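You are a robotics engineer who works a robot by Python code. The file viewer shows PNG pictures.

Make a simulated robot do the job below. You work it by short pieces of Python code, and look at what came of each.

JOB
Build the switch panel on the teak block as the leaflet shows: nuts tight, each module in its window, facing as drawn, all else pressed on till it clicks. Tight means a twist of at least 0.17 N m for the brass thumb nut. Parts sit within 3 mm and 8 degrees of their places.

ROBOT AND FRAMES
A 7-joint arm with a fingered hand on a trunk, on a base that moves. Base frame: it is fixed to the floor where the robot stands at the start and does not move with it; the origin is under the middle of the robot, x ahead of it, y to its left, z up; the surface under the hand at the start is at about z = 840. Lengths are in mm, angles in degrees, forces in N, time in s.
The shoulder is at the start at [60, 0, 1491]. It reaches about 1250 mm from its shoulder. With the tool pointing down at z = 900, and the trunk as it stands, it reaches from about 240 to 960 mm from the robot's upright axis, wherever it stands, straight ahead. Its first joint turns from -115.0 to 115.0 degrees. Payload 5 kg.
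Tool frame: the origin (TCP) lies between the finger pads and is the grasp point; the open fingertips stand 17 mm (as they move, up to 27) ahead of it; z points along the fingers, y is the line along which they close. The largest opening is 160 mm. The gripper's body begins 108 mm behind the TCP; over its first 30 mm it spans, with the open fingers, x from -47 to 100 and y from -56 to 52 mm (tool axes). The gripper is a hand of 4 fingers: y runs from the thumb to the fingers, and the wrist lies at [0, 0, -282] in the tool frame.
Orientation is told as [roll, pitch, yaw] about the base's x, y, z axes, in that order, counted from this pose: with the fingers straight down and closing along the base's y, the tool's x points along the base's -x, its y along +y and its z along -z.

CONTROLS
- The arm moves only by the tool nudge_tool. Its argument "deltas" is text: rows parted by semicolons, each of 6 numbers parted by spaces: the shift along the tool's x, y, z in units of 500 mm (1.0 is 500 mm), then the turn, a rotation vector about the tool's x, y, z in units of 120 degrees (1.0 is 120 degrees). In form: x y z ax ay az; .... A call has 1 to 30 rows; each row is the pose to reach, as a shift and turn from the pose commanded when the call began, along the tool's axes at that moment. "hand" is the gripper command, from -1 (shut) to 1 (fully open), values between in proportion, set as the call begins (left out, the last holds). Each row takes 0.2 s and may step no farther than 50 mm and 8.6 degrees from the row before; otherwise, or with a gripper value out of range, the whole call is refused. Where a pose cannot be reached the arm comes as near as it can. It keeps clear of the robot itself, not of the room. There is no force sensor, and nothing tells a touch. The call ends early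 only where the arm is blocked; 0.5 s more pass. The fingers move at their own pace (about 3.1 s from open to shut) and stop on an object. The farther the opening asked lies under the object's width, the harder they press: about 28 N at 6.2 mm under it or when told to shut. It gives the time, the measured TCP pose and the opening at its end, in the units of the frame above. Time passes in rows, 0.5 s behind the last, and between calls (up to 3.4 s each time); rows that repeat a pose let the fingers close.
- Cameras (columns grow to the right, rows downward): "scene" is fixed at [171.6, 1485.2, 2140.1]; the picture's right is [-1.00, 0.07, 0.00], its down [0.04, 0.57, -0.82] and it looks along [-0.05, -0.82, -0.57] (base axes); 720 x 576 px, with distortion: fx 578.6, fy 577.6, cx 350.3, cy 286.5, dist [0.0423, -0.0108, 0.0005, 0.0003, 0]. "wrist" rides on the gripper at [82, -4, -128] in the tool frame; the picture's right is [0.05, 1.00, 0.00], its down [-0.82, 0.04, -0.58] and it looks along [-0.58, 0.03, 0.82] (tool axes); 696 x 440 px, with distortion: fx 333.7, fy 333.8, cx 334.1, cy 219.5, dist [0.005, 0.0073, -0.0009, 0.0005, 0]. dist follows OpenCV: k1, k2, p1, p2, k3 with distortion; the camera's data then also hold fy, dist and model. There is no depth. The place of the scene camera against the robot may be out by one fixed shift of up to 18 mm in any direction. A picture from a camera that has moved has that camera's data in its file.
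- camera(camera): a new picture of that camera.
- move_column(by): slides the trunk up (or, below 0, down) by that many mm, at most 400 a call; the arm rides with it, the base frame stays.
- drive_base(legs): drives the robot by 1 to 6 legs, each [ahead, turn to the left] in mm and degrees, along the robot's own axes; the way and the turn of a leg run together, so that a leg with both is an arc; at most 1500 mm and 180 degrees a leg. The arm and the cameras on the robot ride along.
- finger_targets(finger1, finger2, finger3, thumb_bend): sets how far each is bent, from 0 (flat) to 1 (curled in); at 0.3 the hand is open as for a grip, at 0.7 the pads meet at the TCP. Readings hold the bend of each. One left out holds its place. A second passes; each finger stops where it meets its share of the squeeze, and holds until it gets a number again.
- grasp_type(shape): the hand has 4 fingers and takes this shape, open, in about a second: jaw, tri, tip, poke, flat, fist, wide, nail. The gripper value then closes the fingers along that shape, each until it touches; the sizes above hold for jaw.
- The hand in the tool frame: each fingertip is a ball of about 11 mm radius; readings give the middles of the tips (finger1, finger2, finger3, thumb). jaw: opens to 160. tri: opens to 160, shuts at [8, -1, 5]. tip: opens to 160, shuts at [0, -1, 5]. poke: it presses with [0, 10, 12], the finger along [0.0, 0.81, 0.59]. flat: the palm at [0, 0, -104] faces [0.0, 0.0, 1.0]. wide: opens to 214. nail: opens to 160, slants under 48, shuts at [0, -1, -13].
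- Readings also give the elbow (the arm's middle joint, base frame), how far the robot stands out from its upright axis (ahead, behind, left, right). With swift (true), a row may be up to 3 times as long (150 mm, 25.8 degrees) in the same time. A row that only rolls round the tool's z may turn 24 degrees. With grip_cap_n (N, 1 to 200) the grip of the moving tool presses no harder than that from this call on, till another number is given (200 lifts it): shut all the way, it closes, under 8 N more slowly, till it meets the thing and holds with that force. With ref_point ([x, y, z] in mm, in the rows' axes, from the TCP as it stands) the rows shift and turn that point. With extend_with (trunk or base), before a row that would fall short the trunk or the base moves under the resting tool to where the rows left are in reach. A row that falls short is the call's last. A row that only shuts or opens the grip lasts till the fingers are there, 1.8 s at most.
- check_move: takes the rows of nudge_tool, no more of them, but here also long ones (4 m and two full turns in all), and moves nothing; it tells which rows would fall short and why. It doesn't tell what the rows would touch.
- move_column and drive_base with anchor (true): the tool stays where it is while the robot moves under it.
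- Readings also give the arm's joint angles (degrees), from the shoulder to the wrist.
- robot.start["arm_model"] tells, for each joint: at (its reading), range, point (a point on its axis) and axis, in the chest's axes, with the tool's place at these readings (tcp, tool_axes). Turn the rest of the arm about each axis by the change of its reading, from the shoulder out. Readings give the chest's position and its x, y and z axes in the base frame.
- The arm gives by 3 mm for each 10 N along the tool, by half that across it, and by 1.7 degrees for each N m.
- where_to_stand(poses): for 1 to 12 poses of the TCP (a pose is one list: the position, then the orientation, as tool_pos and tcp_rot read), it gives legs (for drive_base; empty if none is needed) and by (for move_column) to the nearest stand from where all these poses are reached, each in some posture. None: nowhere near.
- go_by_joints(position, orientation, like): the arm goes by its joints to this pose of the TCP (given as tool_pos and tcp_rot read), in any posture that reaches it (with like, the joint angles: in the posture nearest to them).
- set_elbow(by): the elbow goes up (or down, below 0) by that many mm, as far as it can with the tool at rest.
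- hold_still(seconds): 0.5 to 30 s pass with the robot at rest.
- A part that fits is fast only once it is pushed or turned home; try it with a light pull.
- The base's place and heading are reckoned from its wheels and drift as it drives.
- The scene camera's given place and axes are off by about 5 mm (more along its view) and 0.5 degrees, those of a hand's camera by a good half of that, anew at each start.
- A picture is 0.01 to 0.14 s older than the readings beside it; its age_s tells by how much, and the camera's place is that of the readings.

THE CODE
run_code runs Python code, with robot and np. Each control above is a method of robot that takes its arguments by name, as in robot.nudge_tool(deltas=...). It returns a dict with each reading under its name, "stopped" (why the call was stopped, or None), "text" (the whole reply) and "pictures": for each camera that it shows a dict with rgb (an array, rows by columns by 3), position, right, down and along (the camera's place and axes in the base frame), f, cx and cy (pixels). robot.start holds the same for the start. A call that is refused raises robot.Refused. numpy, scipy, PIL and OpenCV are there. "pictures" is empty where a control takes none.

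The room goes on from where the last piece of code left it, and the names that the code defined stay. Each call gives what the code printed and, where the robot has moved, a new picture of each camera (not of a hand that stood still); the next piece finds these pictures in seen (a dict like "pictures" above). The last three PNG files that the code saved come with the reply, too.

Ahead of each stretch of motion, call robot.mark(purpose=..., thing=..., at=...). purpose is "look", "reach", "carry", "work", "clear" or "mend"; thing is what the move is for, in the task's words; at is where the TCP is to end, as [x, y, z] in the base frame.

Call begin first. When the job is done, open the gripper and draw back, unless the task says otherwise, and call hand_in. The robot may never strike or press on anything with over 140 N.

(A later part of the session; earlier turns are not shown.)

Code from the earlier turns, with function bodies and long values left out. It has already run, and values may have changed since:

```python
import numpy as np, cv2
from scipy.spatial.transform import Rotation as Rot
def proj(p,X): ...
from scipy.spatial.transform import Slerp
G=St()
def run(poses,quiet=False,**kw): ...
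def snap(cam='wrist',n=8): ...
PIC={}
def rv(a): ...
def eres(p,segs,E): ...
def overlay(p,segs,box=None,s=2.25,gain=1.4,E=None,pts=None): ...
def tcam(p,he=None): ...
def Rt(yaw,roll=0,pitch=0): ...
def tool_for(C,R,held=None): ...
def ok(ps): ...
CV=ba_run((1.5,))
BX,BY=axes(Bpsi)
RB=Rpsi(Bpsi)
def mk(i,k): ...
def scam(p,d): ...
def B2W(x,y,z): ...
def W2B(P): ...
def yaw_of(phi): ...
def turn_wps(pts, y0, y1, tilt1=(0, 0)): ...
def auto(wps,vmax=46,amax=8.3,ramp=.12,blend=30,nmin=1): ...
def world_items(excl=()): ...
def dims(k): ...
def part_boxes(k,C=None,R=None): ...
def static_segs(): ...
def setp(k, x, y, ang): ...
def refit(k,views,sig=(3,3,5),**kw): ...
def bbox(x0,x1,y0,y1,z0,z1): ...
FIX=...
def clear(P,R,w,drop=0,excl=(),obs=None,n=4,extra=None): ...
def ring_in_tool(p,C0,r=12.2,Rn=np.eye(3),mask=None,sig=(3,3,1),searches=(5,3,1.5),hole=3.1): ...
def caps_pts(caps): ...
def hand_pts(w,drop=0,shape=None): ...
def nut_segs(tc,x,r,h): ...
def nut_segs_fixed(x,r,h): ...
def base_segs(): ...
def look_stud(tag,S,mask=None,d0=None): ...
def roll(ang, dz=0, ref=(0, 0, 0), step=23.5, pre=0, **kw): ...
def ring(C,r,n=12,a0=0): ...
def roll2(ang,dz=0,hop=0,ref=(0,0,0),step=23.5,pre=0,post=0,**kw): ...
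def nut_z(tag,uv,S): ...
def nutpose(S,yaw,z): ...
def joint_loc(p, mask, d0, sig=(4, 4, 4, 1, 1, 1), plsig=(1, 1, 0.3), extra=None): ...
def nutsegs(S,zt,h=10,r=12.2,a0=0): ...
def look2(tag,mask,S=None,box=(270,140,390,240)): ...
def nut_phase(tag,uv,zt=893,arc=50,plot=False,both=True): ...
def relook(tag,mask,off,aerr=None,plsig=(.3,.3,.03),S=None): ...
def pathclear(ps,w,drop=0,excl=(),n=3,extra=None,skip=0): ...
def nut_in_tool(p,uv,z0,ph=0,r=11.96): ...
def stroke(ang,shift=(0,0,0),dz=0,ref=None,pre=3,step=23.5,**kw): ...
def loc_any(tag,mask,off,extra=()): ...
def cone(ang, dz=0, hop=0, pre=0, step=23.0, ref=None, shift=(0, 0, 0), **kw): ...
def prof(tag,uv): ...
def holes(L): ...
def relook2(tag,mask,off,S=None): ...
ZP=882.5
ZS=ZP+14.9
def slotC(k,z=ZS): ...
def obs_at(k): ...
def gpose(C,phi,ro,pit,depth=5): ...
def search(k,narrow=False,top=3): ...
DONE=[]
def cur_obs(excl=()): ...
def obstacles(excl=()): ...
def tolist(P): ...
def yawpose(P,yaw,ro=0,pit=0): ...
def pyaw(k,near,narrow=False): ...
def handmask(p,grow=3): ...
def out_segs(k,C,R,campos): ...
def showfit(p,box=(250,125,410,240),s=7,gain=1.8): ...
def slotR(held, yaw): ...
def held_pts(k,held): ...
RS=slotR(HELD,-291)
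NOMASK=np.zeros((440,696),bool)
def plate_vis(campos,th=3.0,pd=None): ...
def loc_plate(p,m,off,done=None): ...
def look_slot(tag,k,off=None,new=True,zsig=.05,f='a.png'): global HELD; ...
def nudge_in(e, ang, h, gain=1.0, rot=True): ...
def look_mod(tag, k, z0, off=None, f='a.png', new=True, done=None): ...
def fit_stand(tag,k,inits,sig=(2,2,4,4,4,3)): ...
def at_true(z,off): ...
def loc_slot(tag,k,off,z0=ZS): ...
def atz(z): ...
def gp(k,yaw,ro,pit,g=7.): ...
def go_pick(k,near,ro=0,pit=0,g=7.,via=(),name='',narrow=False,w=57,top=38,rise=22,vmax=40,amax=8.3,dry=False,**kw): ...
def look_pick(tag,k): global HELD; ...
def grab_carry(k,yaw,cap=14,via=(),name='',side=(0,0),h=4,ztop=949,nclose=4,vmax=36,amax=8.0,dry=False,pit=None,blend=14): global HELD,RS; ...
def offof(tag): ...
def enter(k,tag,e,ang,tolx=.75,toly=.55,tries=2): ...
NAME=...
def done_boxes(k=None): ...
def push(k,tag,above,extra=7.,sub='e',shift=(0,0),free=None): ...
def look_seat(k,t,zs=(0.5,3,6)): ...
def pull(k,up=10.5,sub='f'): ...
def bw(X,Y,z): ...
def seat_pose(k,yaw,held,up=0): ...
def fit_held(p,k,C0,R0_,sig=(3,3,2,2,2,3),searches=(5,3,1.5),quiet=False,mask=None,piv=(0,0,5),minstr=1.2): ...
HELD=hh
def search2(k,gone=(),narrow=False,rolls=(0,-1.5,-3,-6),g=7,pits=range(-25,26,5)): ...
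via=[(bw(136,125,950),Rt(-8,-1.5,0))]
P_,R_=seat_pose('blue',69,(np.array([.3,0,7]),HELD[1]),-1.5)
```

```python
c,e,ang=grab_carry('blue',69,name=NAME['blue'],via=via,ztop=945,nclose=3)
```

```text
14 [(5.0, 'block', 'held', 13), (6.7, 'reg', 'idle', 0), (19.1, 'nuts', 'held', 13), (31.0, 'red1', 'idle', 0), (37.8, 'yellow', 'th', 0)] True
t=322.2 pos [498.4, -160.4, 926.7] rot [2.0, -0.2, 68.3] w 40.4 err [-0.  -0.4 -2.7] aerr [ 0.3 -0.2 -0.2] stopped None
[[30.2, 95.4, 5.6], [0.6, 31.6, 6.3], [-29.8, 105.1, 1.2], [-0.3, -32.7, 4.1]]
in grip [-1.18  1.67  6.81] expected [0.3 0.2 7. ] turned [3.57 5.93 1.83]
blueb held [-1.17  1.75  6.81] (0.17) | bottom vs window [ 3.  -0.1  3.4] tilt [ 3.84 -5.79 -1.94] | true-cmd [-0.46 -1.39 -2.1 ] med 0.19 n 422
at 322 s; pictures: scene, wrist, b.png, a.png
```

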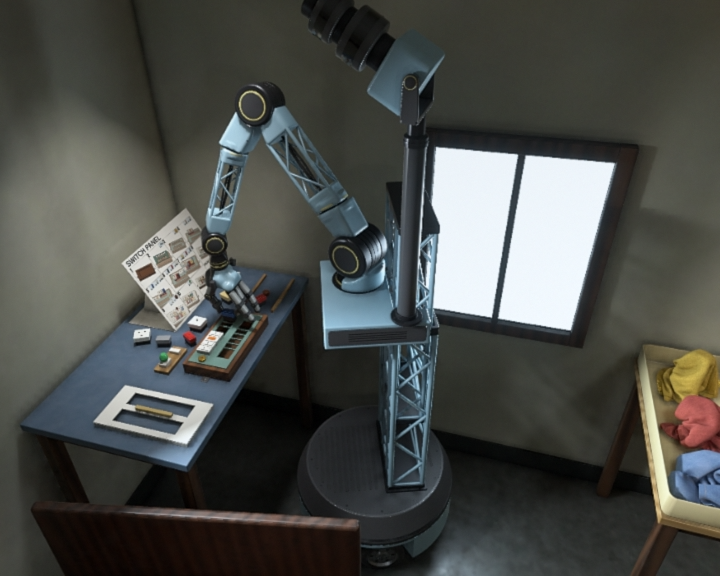

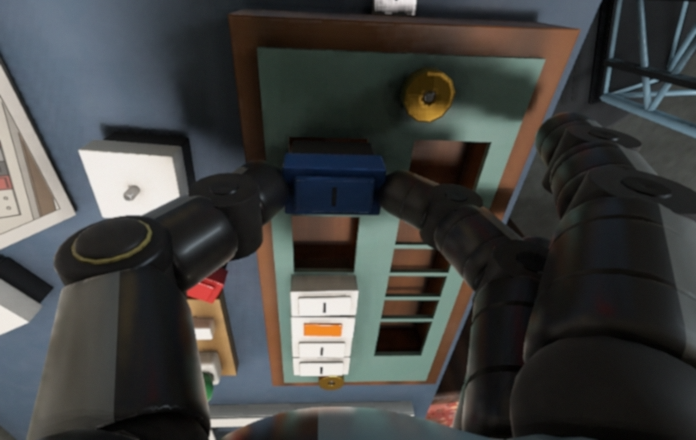

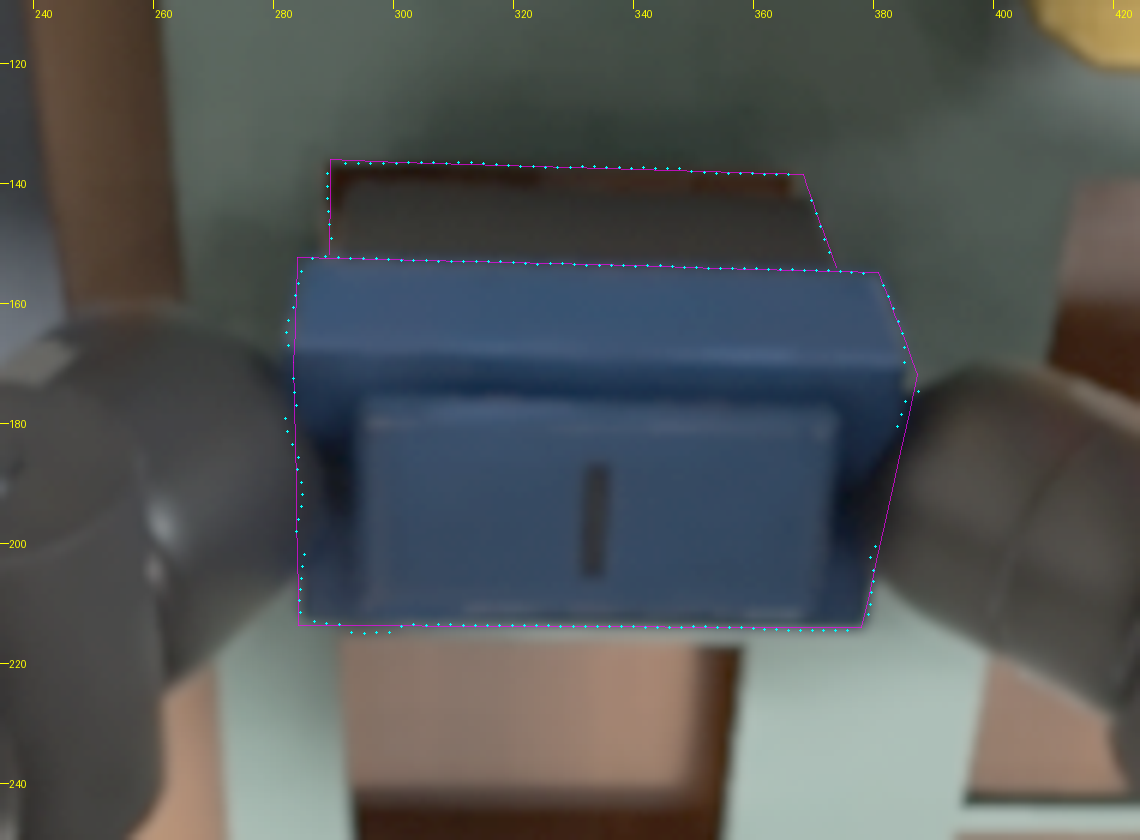

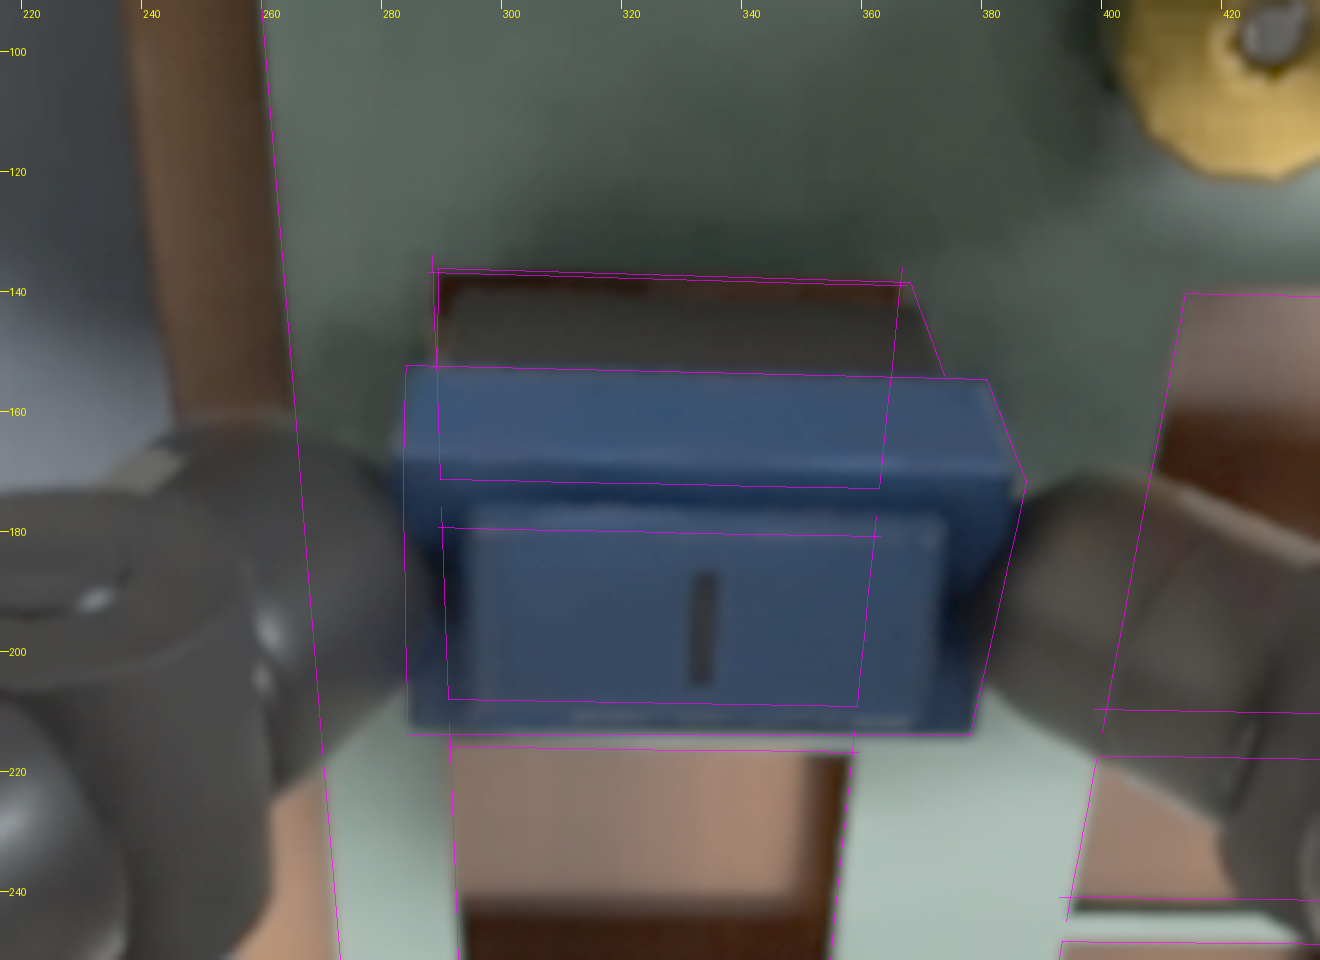

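```python
_out=out_segs
def refit(tag,k,held):
    global out_segs,HELD
    p=PIC[tag]; m=handmask(p,-4); best=None
    out_segs=lambda *a:[s for i,s in enumerate(_out(*a)) if i not in(2,5,8)]
    try:
        for d in([0,0,0],[0,1.5,0],[0,-1.5,0],[0,0,1.5]):
            hh=fit_held(p,k,held[0]+d,held[1],sig=(2,2,.6,.4,.3,2),quiet=True,mask=m); rr=np.abs(eres(tcam(p),G.S,G.E[0])); sc=G.E[0][rr<.5,6].sum()
            if best is None or sc>best[0]: best=(sc,hh)
    finally: out_segs=_out
    HELD=fit_held(p,k,*best[1],sig=(1,1,.5,1,.8,1),searches=(1.3,1.),quiet=True,mask=m,minstr=.8)
    print('in grip',HELD[0],'expected',held[0],'turned',Rot.from_matrix(HELD[1]@held[1].T).as_rotvec(degrees=True),'sd',G.sd)
    showfit(p,box=(235,110,425,250),s=6).save('b.png')
exp_=(np.array([.3,.2,7]),rv([3.57,5.93,1.83]).T@HELD[1])
refit('blueb','blue',exp_)
def look_slot(tag,k,off=None,new=True,zsig=.05,f='a.png',searches=(1.3,1)):
    global HELD
    if new: PIC[tag]=snap('wrist',16)
    p=PIC[tag]; t=tcam(p)
    HELD=fit_held(p,k,*HELD,sig=(1,1,zsig,*G.hs),searches=searches,quiet=True,mask=NOMASK); Sh=G.S; hr=np.median(np.abs(eres(t,Sh,G.E[0])))
    m=handmask(p).astype(np.uint8); pts=proj(t,held_pts(k,HELD)[0]); cv2.fillConvexPoly(m,cv2.convexHull(pts.astype(np.int32)),1); m=cv2.dilate(m,np.ones((5,5),np.uint8))>0
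    c=CV[tag]=loc_plate(p,m,G.off if off is None else off); Pt,Rtool=c['T']
    Cw=Pt+Rtool@HELD[0]; Rw=Rtool@HELD[1]; bot=Cw-Rw[:,2]*34.9; e=RB.T@(bot-slotC(k,ZP)); ang=Rot.from_matrix(Rw@RS.T).as_rotvec(degrees=True)@RB
    print(tag,'held',HELD[0],'(%.2f)'%hr,'| bottom vs window',e,'tilt',ang,'| true-cmd',Pt-p['cmd'][0],'med %.2f n %d'%(c['med'],len(c['E'])))
    u=proj(c,slotC(k,ZP)); overlay(c,c['S']+[(Pt+Rtool@a,Pt+Rtool@b) for a,b in Sh],(u[0]-110,u[1]-65,u[0]+110,u[1]+95),6,1.8).save(f)
    return c,e,ang
def grab_carry(k,yaw,cap=14,via=(),name='',side=(0,0),h=4.5,ztop=949,nclose=3,vmax=36,amax=8.0,dry=False,blend=14,rise=50):
    global HELD,RS
    P1=G.P+G.cen*[1,1,0]+[0,0,G.cen[2]+G.g-5]; dT=G.R.T@(P1-G.P); held=(HELD[0]-dT,HELD[1]); held[0][1]=0.2
    RS=slotR(held,yaw); Ph,Rh=tool_for(slotC(k,ZP+34.9+h)+side[0]*BX+side[1]*BY,RS,held); Ph=Ph-G.off
    up=np.r_[P1[:2],min(ztop,P1[2]+rise)]; over=np.r_[Ph[:2],ztop]
    if via: mid=list(via)
    else:
        f=min(.35,45/np.linalg.norm(over-up)); Rm_=Slerp([0,1],Rot.from_matrix([G.R,Rh]))
        mid=[(np.r_[(up+f*(over-up))[:2],ztop],Rm_(f).as_matrix())]
    wps=[(up,G.R)]+mid+[(over,Rh),(Ph,Rh)]
    Ps,Rs=G.P,G.R; G.P=P1; ps=auto(wps,blend=blend,vmax=vmax,amax=amax,ramp=.2); G.P=Ps
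    print(len(ps),pathclear(ps,44,drop=18,excl=(k,'table'),n=5,extra=held_pts(k,held)),ok(ps))
    if dry:
        print('at seat',clear(*tool_for(slotC(k,ZS-1.5),RS,held),42,18,excl=(k,),n=4)); return
    run([(P1,G.R)]*nclose,hand=-1,grip_cap_n=cap,quiet=True); HELD=held; G.exp=held
    robot.mark(purpose='carry',thing=name,at=tolist(Ph-[0,0,h+20]))
    r=run(ps); G.yaw=yaw; print(r['fingertips'])
    PIC[k+'b']=snap('wrist',16); refit(k+'b',k,held)
    return look_slot(k+'b',k,new=False)
c,e,ang=look_slot('blueb','blue',new=False)
```

```text
in grip [-0.75  1.45  7.49] expected [0.3 0.2 7. ] turned [0.95 0.76 0.51] sd [0.1  0.06 0.15 0.21 0.13 0.14]
blueb held [-0.72  1.44  7.51] (0.14) | bottom vs window [ 0.18 -1.32  2.47] tilt [ 1.3  -0.51 -0.83] | true-cmd [-0.45 -1.35 -2.07] med 0.20 n 429
at 322 s; pictures: b.png, a.png
```

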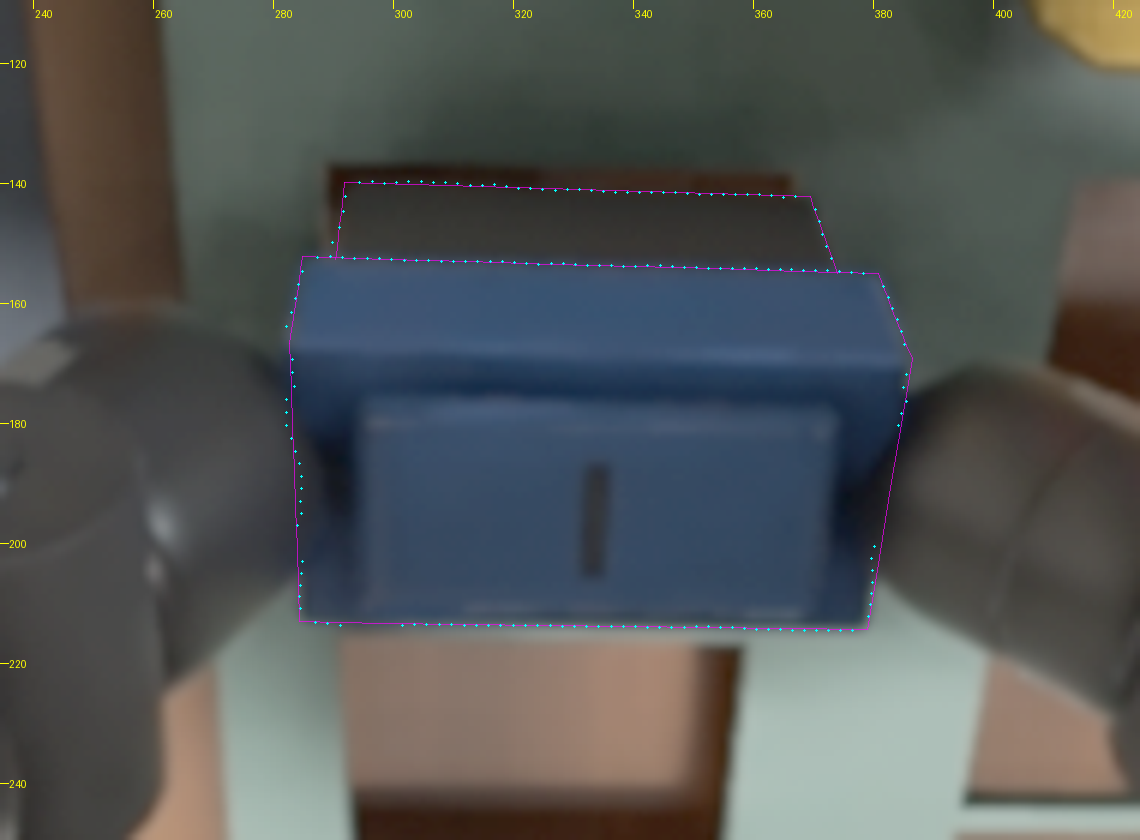

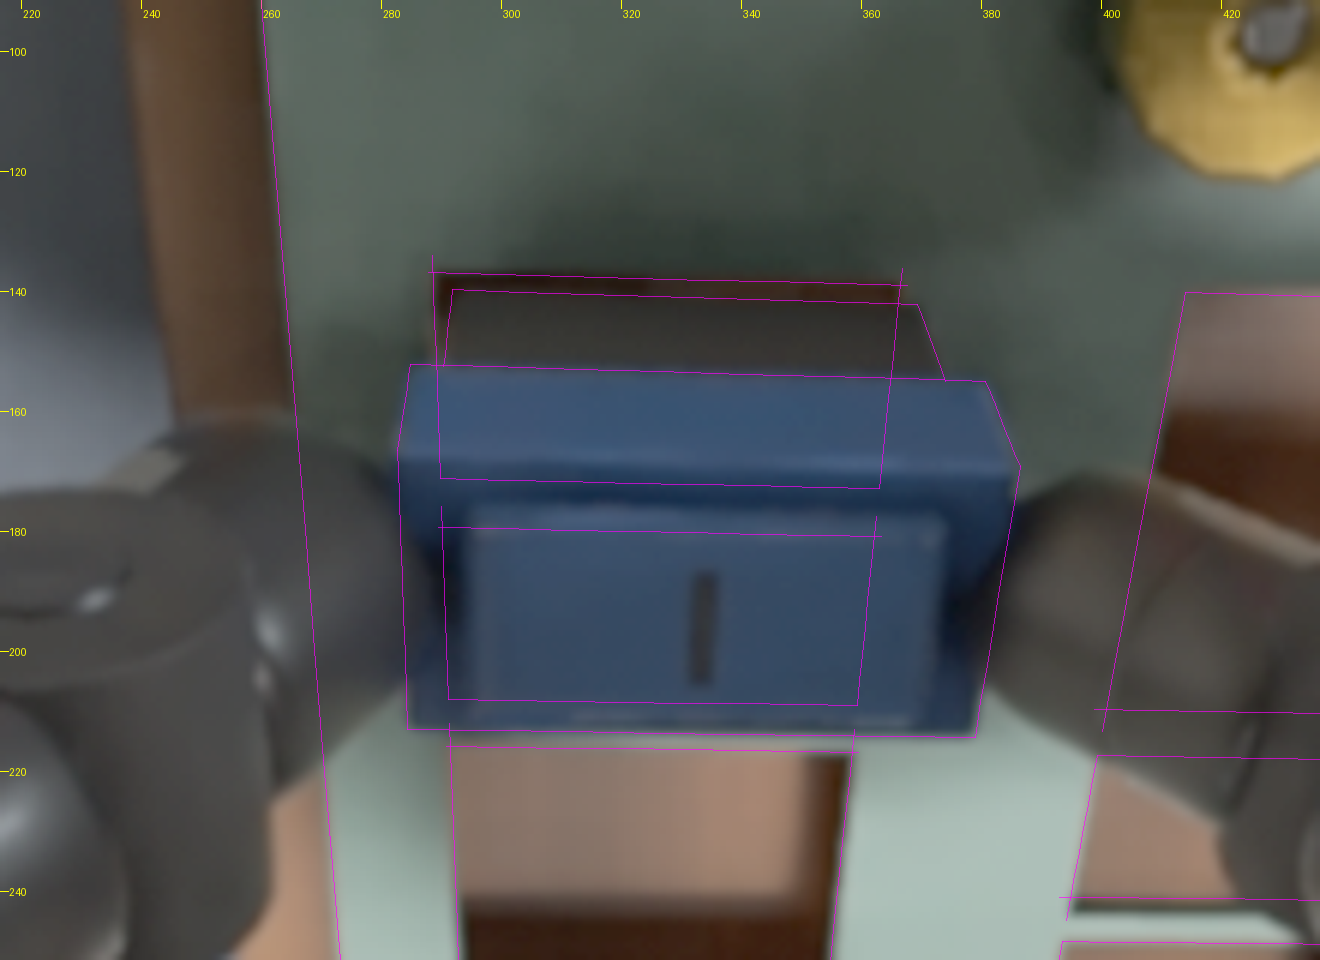

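```python
out=enter('blue','blueb',e,ang)
print(out)
```

```text
bluec held [-0.74  1.57  7.54] (0.14) | bottom vs window [-0.56  1.32  2.3 ] tilt [ 0.84 -0.22  0.2 ] | true-cmd [ 1.03 -1.3  -0.73] med 0.22 n 429
still off
('bluec', array([-0.56,  1.32,  2.3 ]), array([ 0.84, -0.22,  0.2 ]), False)
at 323 s; pictures: scene, wrist, a.png
```

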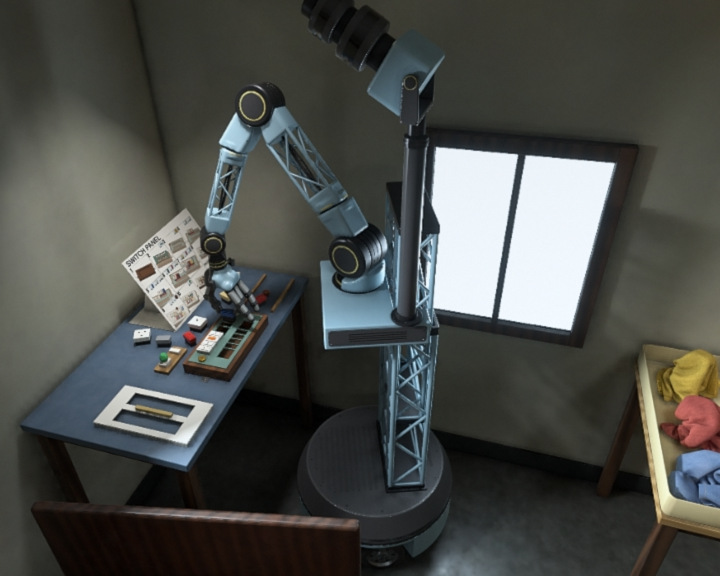

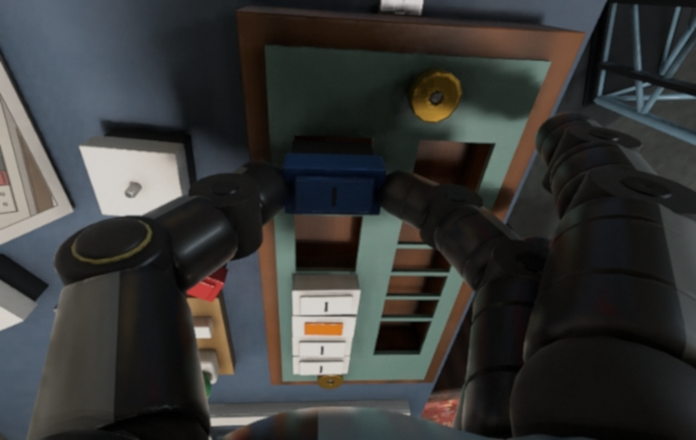

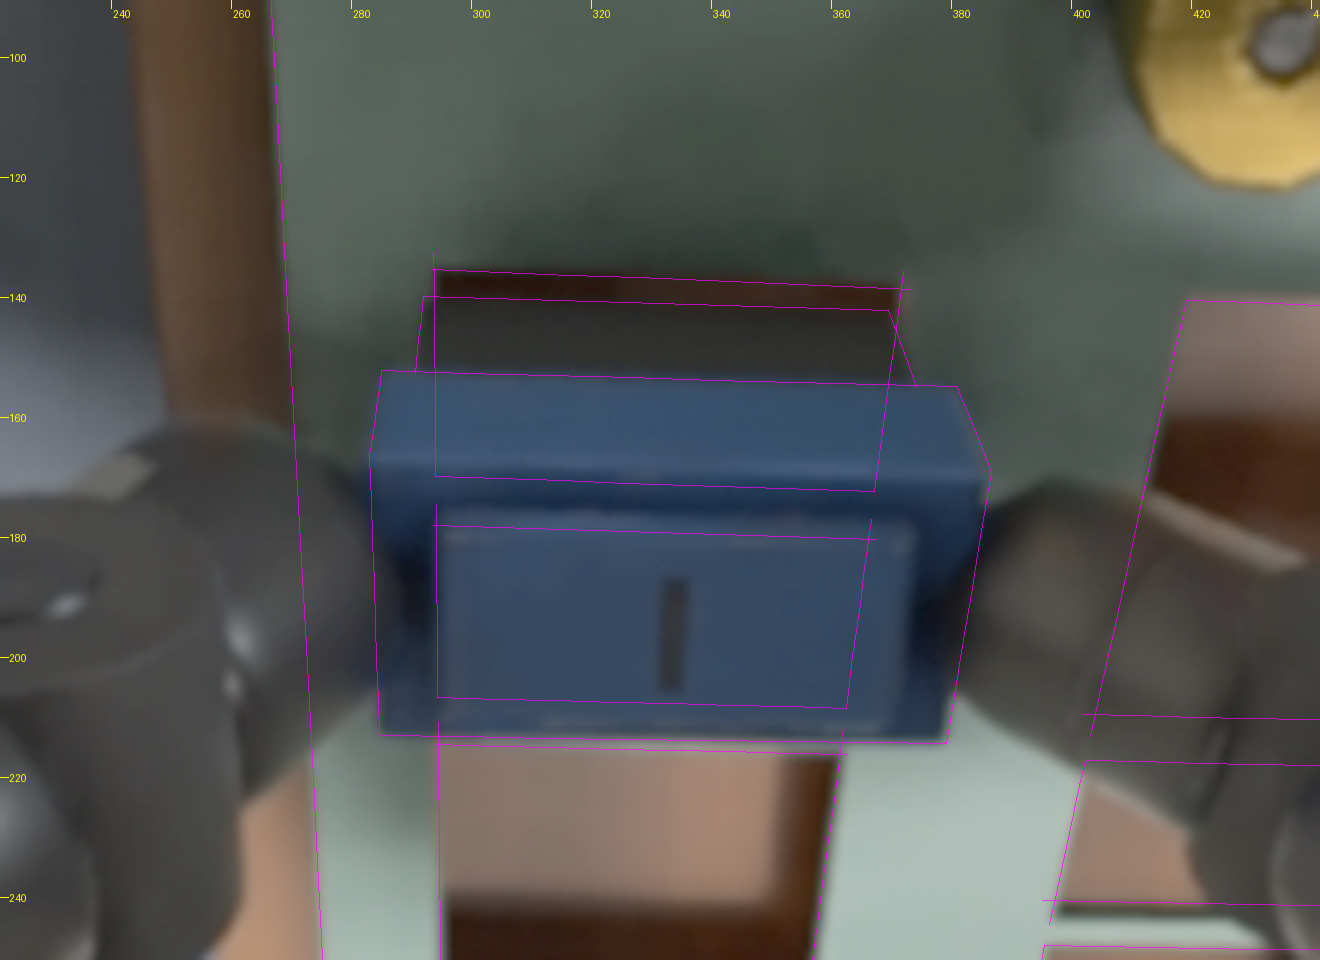

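```python
def dip(k,t2,e,ang,depth=3.5,gain=.85):
    P2,R2=nudge_in(e,ang,min(e[2],1.2),gain=gain,rot=False); h=min(e[2],1.2)
    run([(P2-[0,0,z],R2) for z in(0,h*.5,h+depth)],quiet=True)
    t3=k+'d'; PIC[t3]=snap('wrist',16); loc_slot(t3,k,offof(t2),z0=ZS+18); dz=offof(t3)-offof(t2)
    c=CV[t3]; Pt,Rtool=c['T']; bot=Pt+Rtool@(HELD[0]-HELD[1][:,2]*34.9); print('bottom if unshifted',RB.T@(bot-slotC(k,ZP)))
    x=fit_stand(t3,k,[[0,0,ZS+z,0,0,0] for z in(15,17,19,21)],sig=(1.5,1.5,4,2,2,1.5)); print('give',RB.T@dz)
    return x
x=dip('blue','bluec',out[1],out[2])
```

```text
blued true [ 499.39 -161.75  922.  ] true-cmd [ 0.54 -1.   -0.09] med 0.19
bottom if unshifted [-0.24 -0.44 -2.85]
blued blue offset [ 0.96 -0.73] above seat 20.95 tilt [ 4.96 -2.58 -1.99] sd [0.19 0.06 0.2  0.4  1.16 0.22]
give [-0.1  -0.56  0.64]
at 324 s; pictures: scene, wrist, a.png
```

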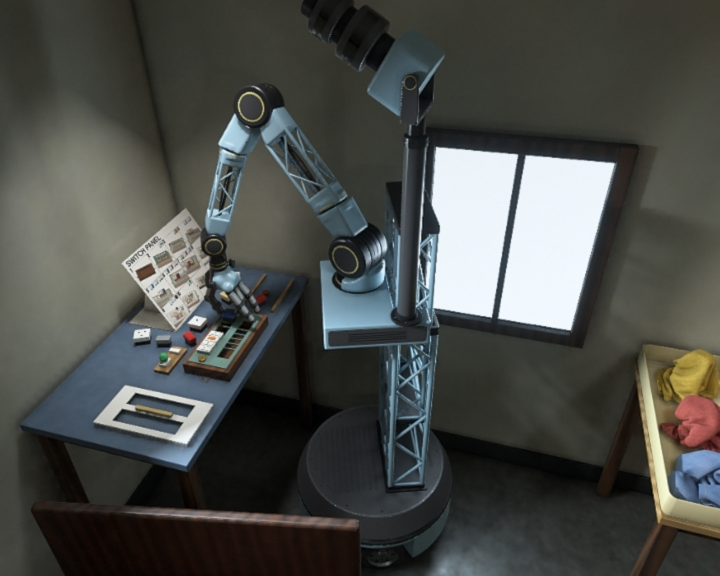

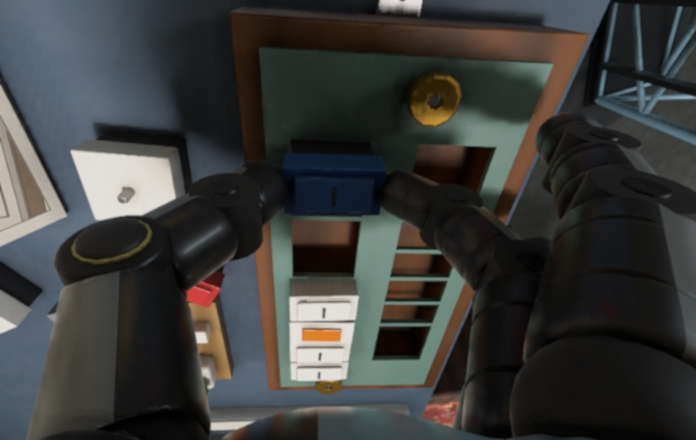

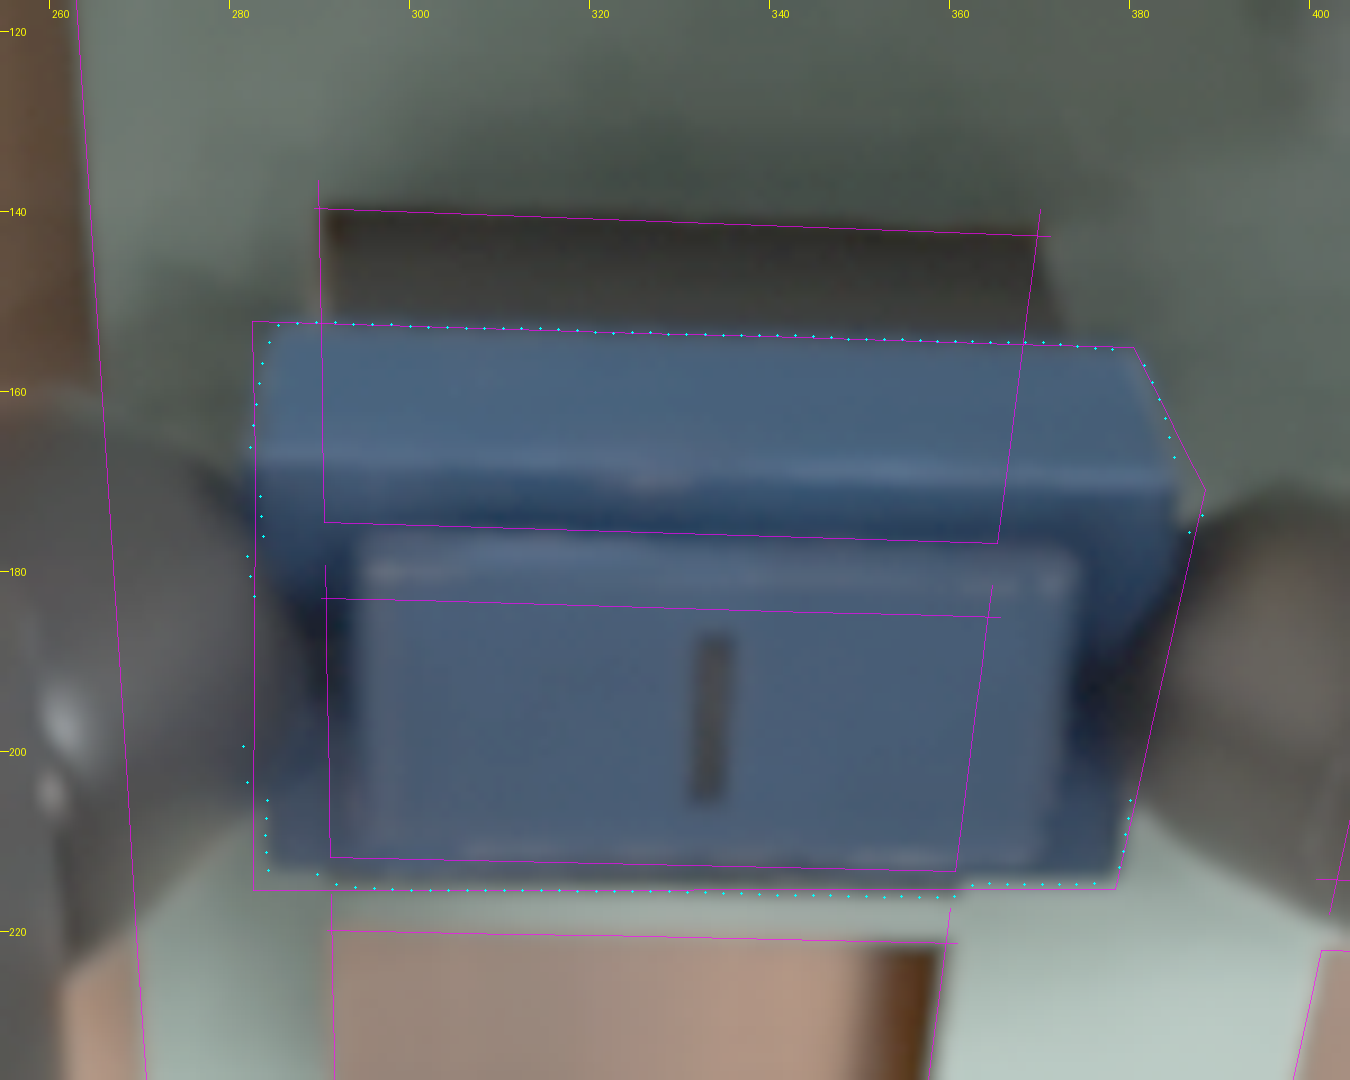

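```python
push('blue','blued',16.6,shift=(0.5,0.2),free=-.6)
```

```text
t=325.2 pos [499.3, -160.9, 903.2] rot [2.4, -0.4, 69.4] w 41.6 err [0.4 0.4 4.7] aerr [ 0.1 -0.5  0. ] stopped None
[[30.2, 95.4, 5.6], [0.6, 31.6, 6.3], [-29.8, 105.1, 1.2], [-0.3, -32.7, 4.1]]
bluee true [ 499.57 -162.44  903.  ] true-cmd [ 0.71 -1.16  4.51] med 0.24
force about 17 N
bluee blue offset [-0.03 -0.49] above seat -0.58 tilt [0.17 0.14 0.39] sd [0.16 0.06 0.16 0.45 0.8  0.24]
at 325 s; pictures: scene, wrist, a.png
```

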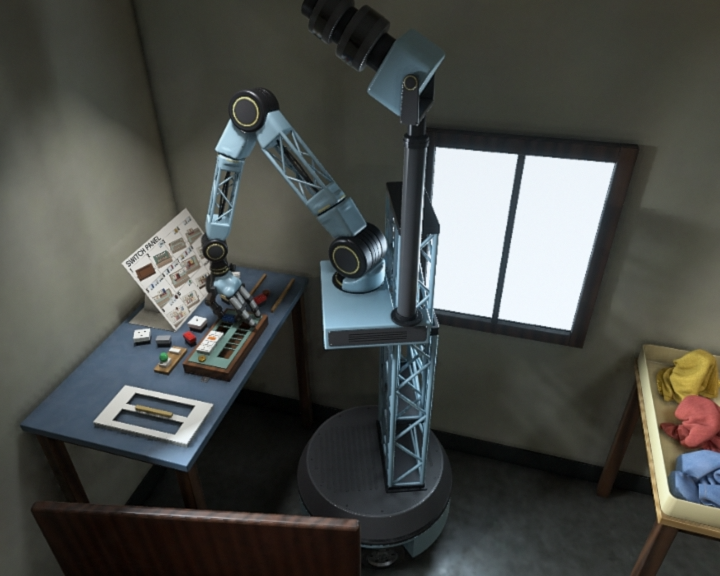

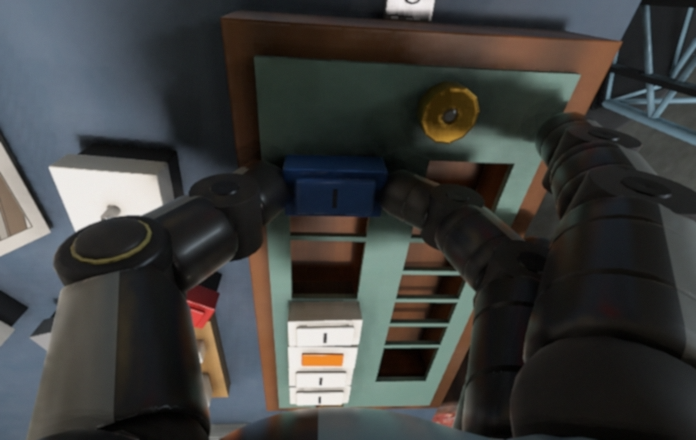

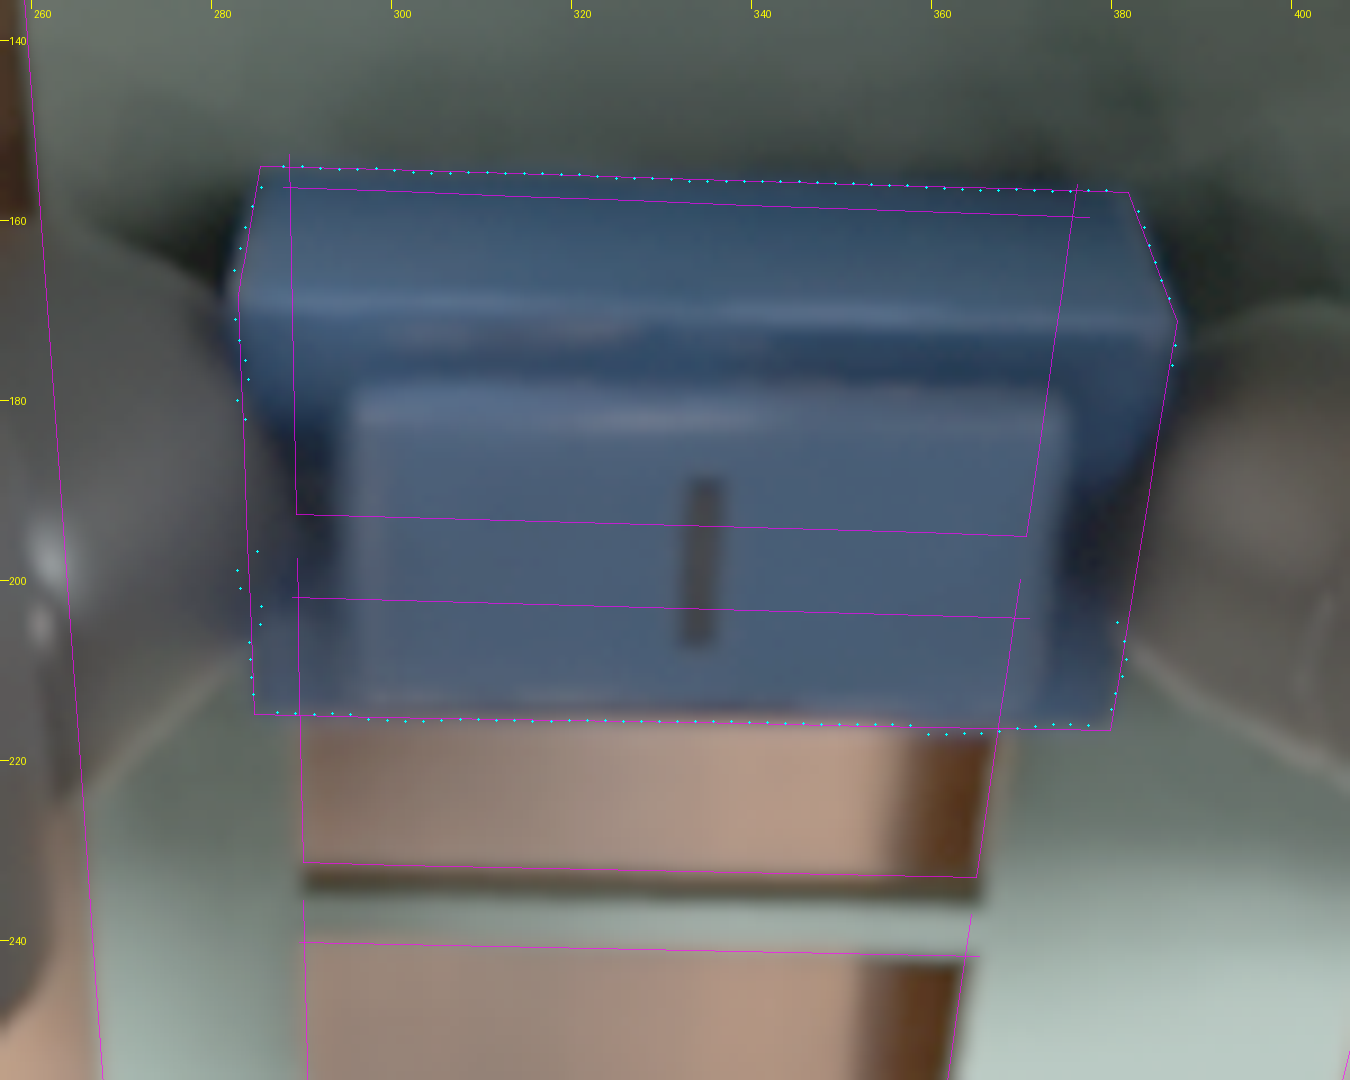

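```python
pull('blue',up=11)
DONE.append('blue')
for C_,R_,h_ in FIX['wallR']: print(W2B(C_),h_,RB.T@R_)
for pit in(5,8,10):
    print(pit,clear(*gp('w4',pyaw('w4',93),0,pit),57,0,excl=('w4',),n=5))
    via=[(bw(105,40,948),Rt(70,-1,0)),(bw(350,140,935),Rt(91,0,pit))]
    go_pick('w4',93,0,pit,name=NAME['w4'],dry=True,via=via,w=58,top=30)
```

```text
t=326.3 pos [498.9, -160.7, 906.0] rot [2.6, -0.3, 69.2] w 40.5 err [ 0.   0.6 -3.5] aerr [ 0.1 -0.3 -0.2] stopped None
bluef true [ 499.34 -162.21  906.5 ] true-cmd [ 0.48 -0.92 -2.99] med 0.24
force about -8 N
bluef blue offset [-0.12 -0.38] above seat 0.82 tilt [ 0.15 -0.05  0.57] sd [0.16 0.06 0.16 0.47 0.81 0.26]
[ 536.  -50. 1250.] (64.0, 550.0, 1250.0) [[1. 0. 0.]
 [0. 1. 0.]
 [0. 0. 1.]]
5 [(13.2, 'wallR', 'idle'), (20.6, 'leaflet', 'th'), (25.3, 'table', 'th'), (33.4, 'battens', 'idle'), (53.5, 'black', 'f2')]
yaw 92.58703173803534 12 [(6.0, 'w4', 'f2', 11), (13.2, 'wallR', 'idle', 10), (20.2, 'leaflet', 'th', 11), (25.3, 'table', 'th', 11), (31.8, 'blue', 'f2', 2)] True
8 [(14.3, 'wallR', 'idle'), (20.6, 'leaflet', 'th'), (25.3, 'table', 'th'), (31.8, 'battens', 'idle'), (53.6, 'black', 'f2')]
yaw 92.58703173803534 12 [(6.0, 'w4', 'f2', 11), (14.3, 'wallR', 'idle', 10), (20.2, 'leaflet', 'th', 11), (25.3, 'table', 'th', 11), (31.8, 'blue', 'f2', 2)] True
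10 [(15.0, 'wallR', 'idle'), (20.6, 'leaflet', 'th'), (25.2, 'table', 'th'), (30.8, 'battens', 'idle'), (53.7, 'black', 'f2')]
yaw 92.58703173803534 12 [(6.0, 'w4', 'f2', 11), (15.0, 'wallR', 'idle', 10), (20.2, 'leaflet', 'th', 11), (25.2, 'table', 'th', 11), (31.8, 'blue', 'f2', 2)] True
at 326 s; pictures: scene, wrist, a.png
```

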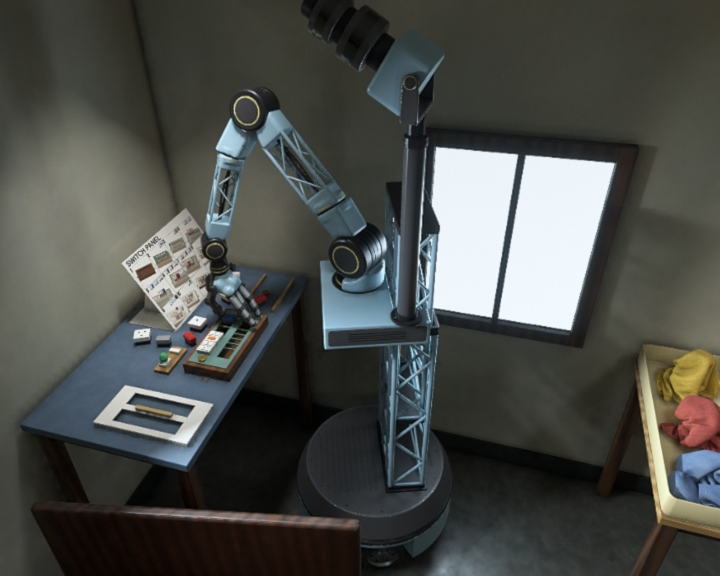

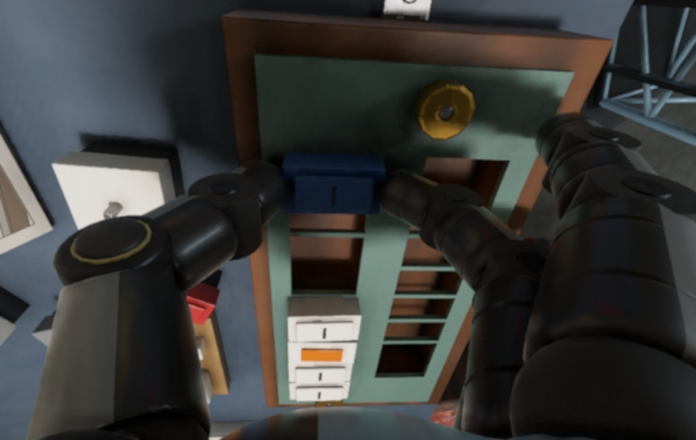

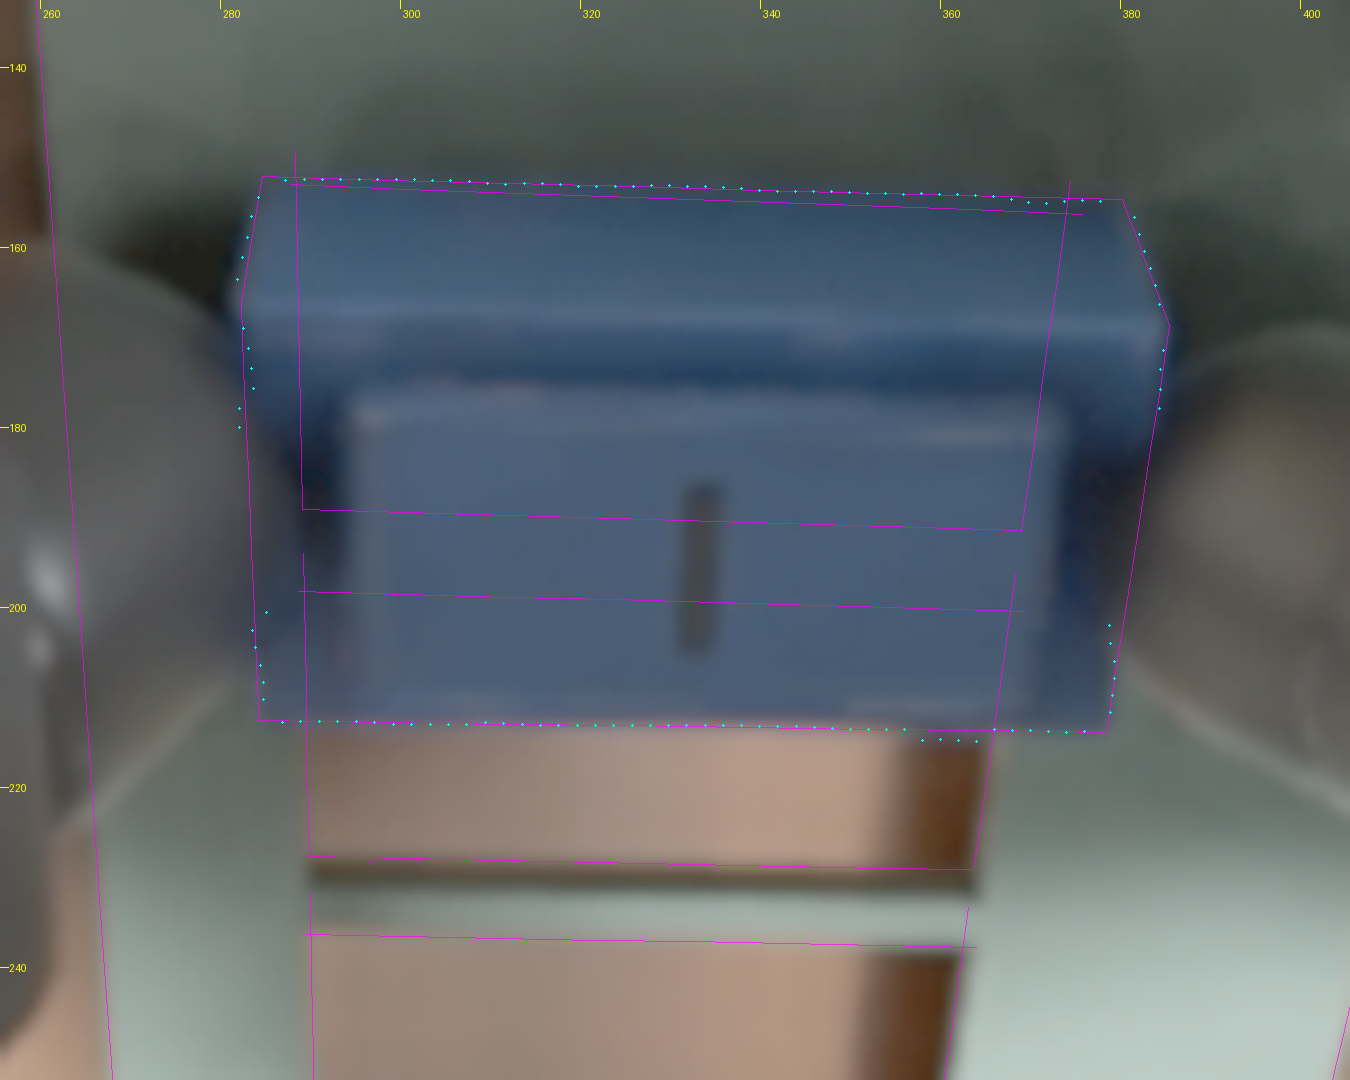

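```python
DONE.remove('blue')
robot.mark(purpose='work',thing=NAME['blue'],at=tolist(G.P+[0,0,2.2]))
run([(G.P+[0,0,2.2],G.R)])
look_seat('blue','blueg')
```

```text
t=326.9 pos [499.8, -160.6, 908.1] rot [2.7, -0.4, 69.3] w 40.5 err [ 0.9  0.7 -3.6] aerr [ 0.2 -0.2 -0.1] stopped None
blueg true [ 499.34 -162.    908.19] true-cmd [ 0.48 -0.72 -3.5 ] med 0.24
force about -10 N
blueg blue offset [-0.48 -0.42] above seat 2.08 tilt [0.58 1.27 0.18] sd [0.17 0.05 0.17 0.47 0.77 0.25]
at 327 s; pictures: scene, wrist, a.png
```

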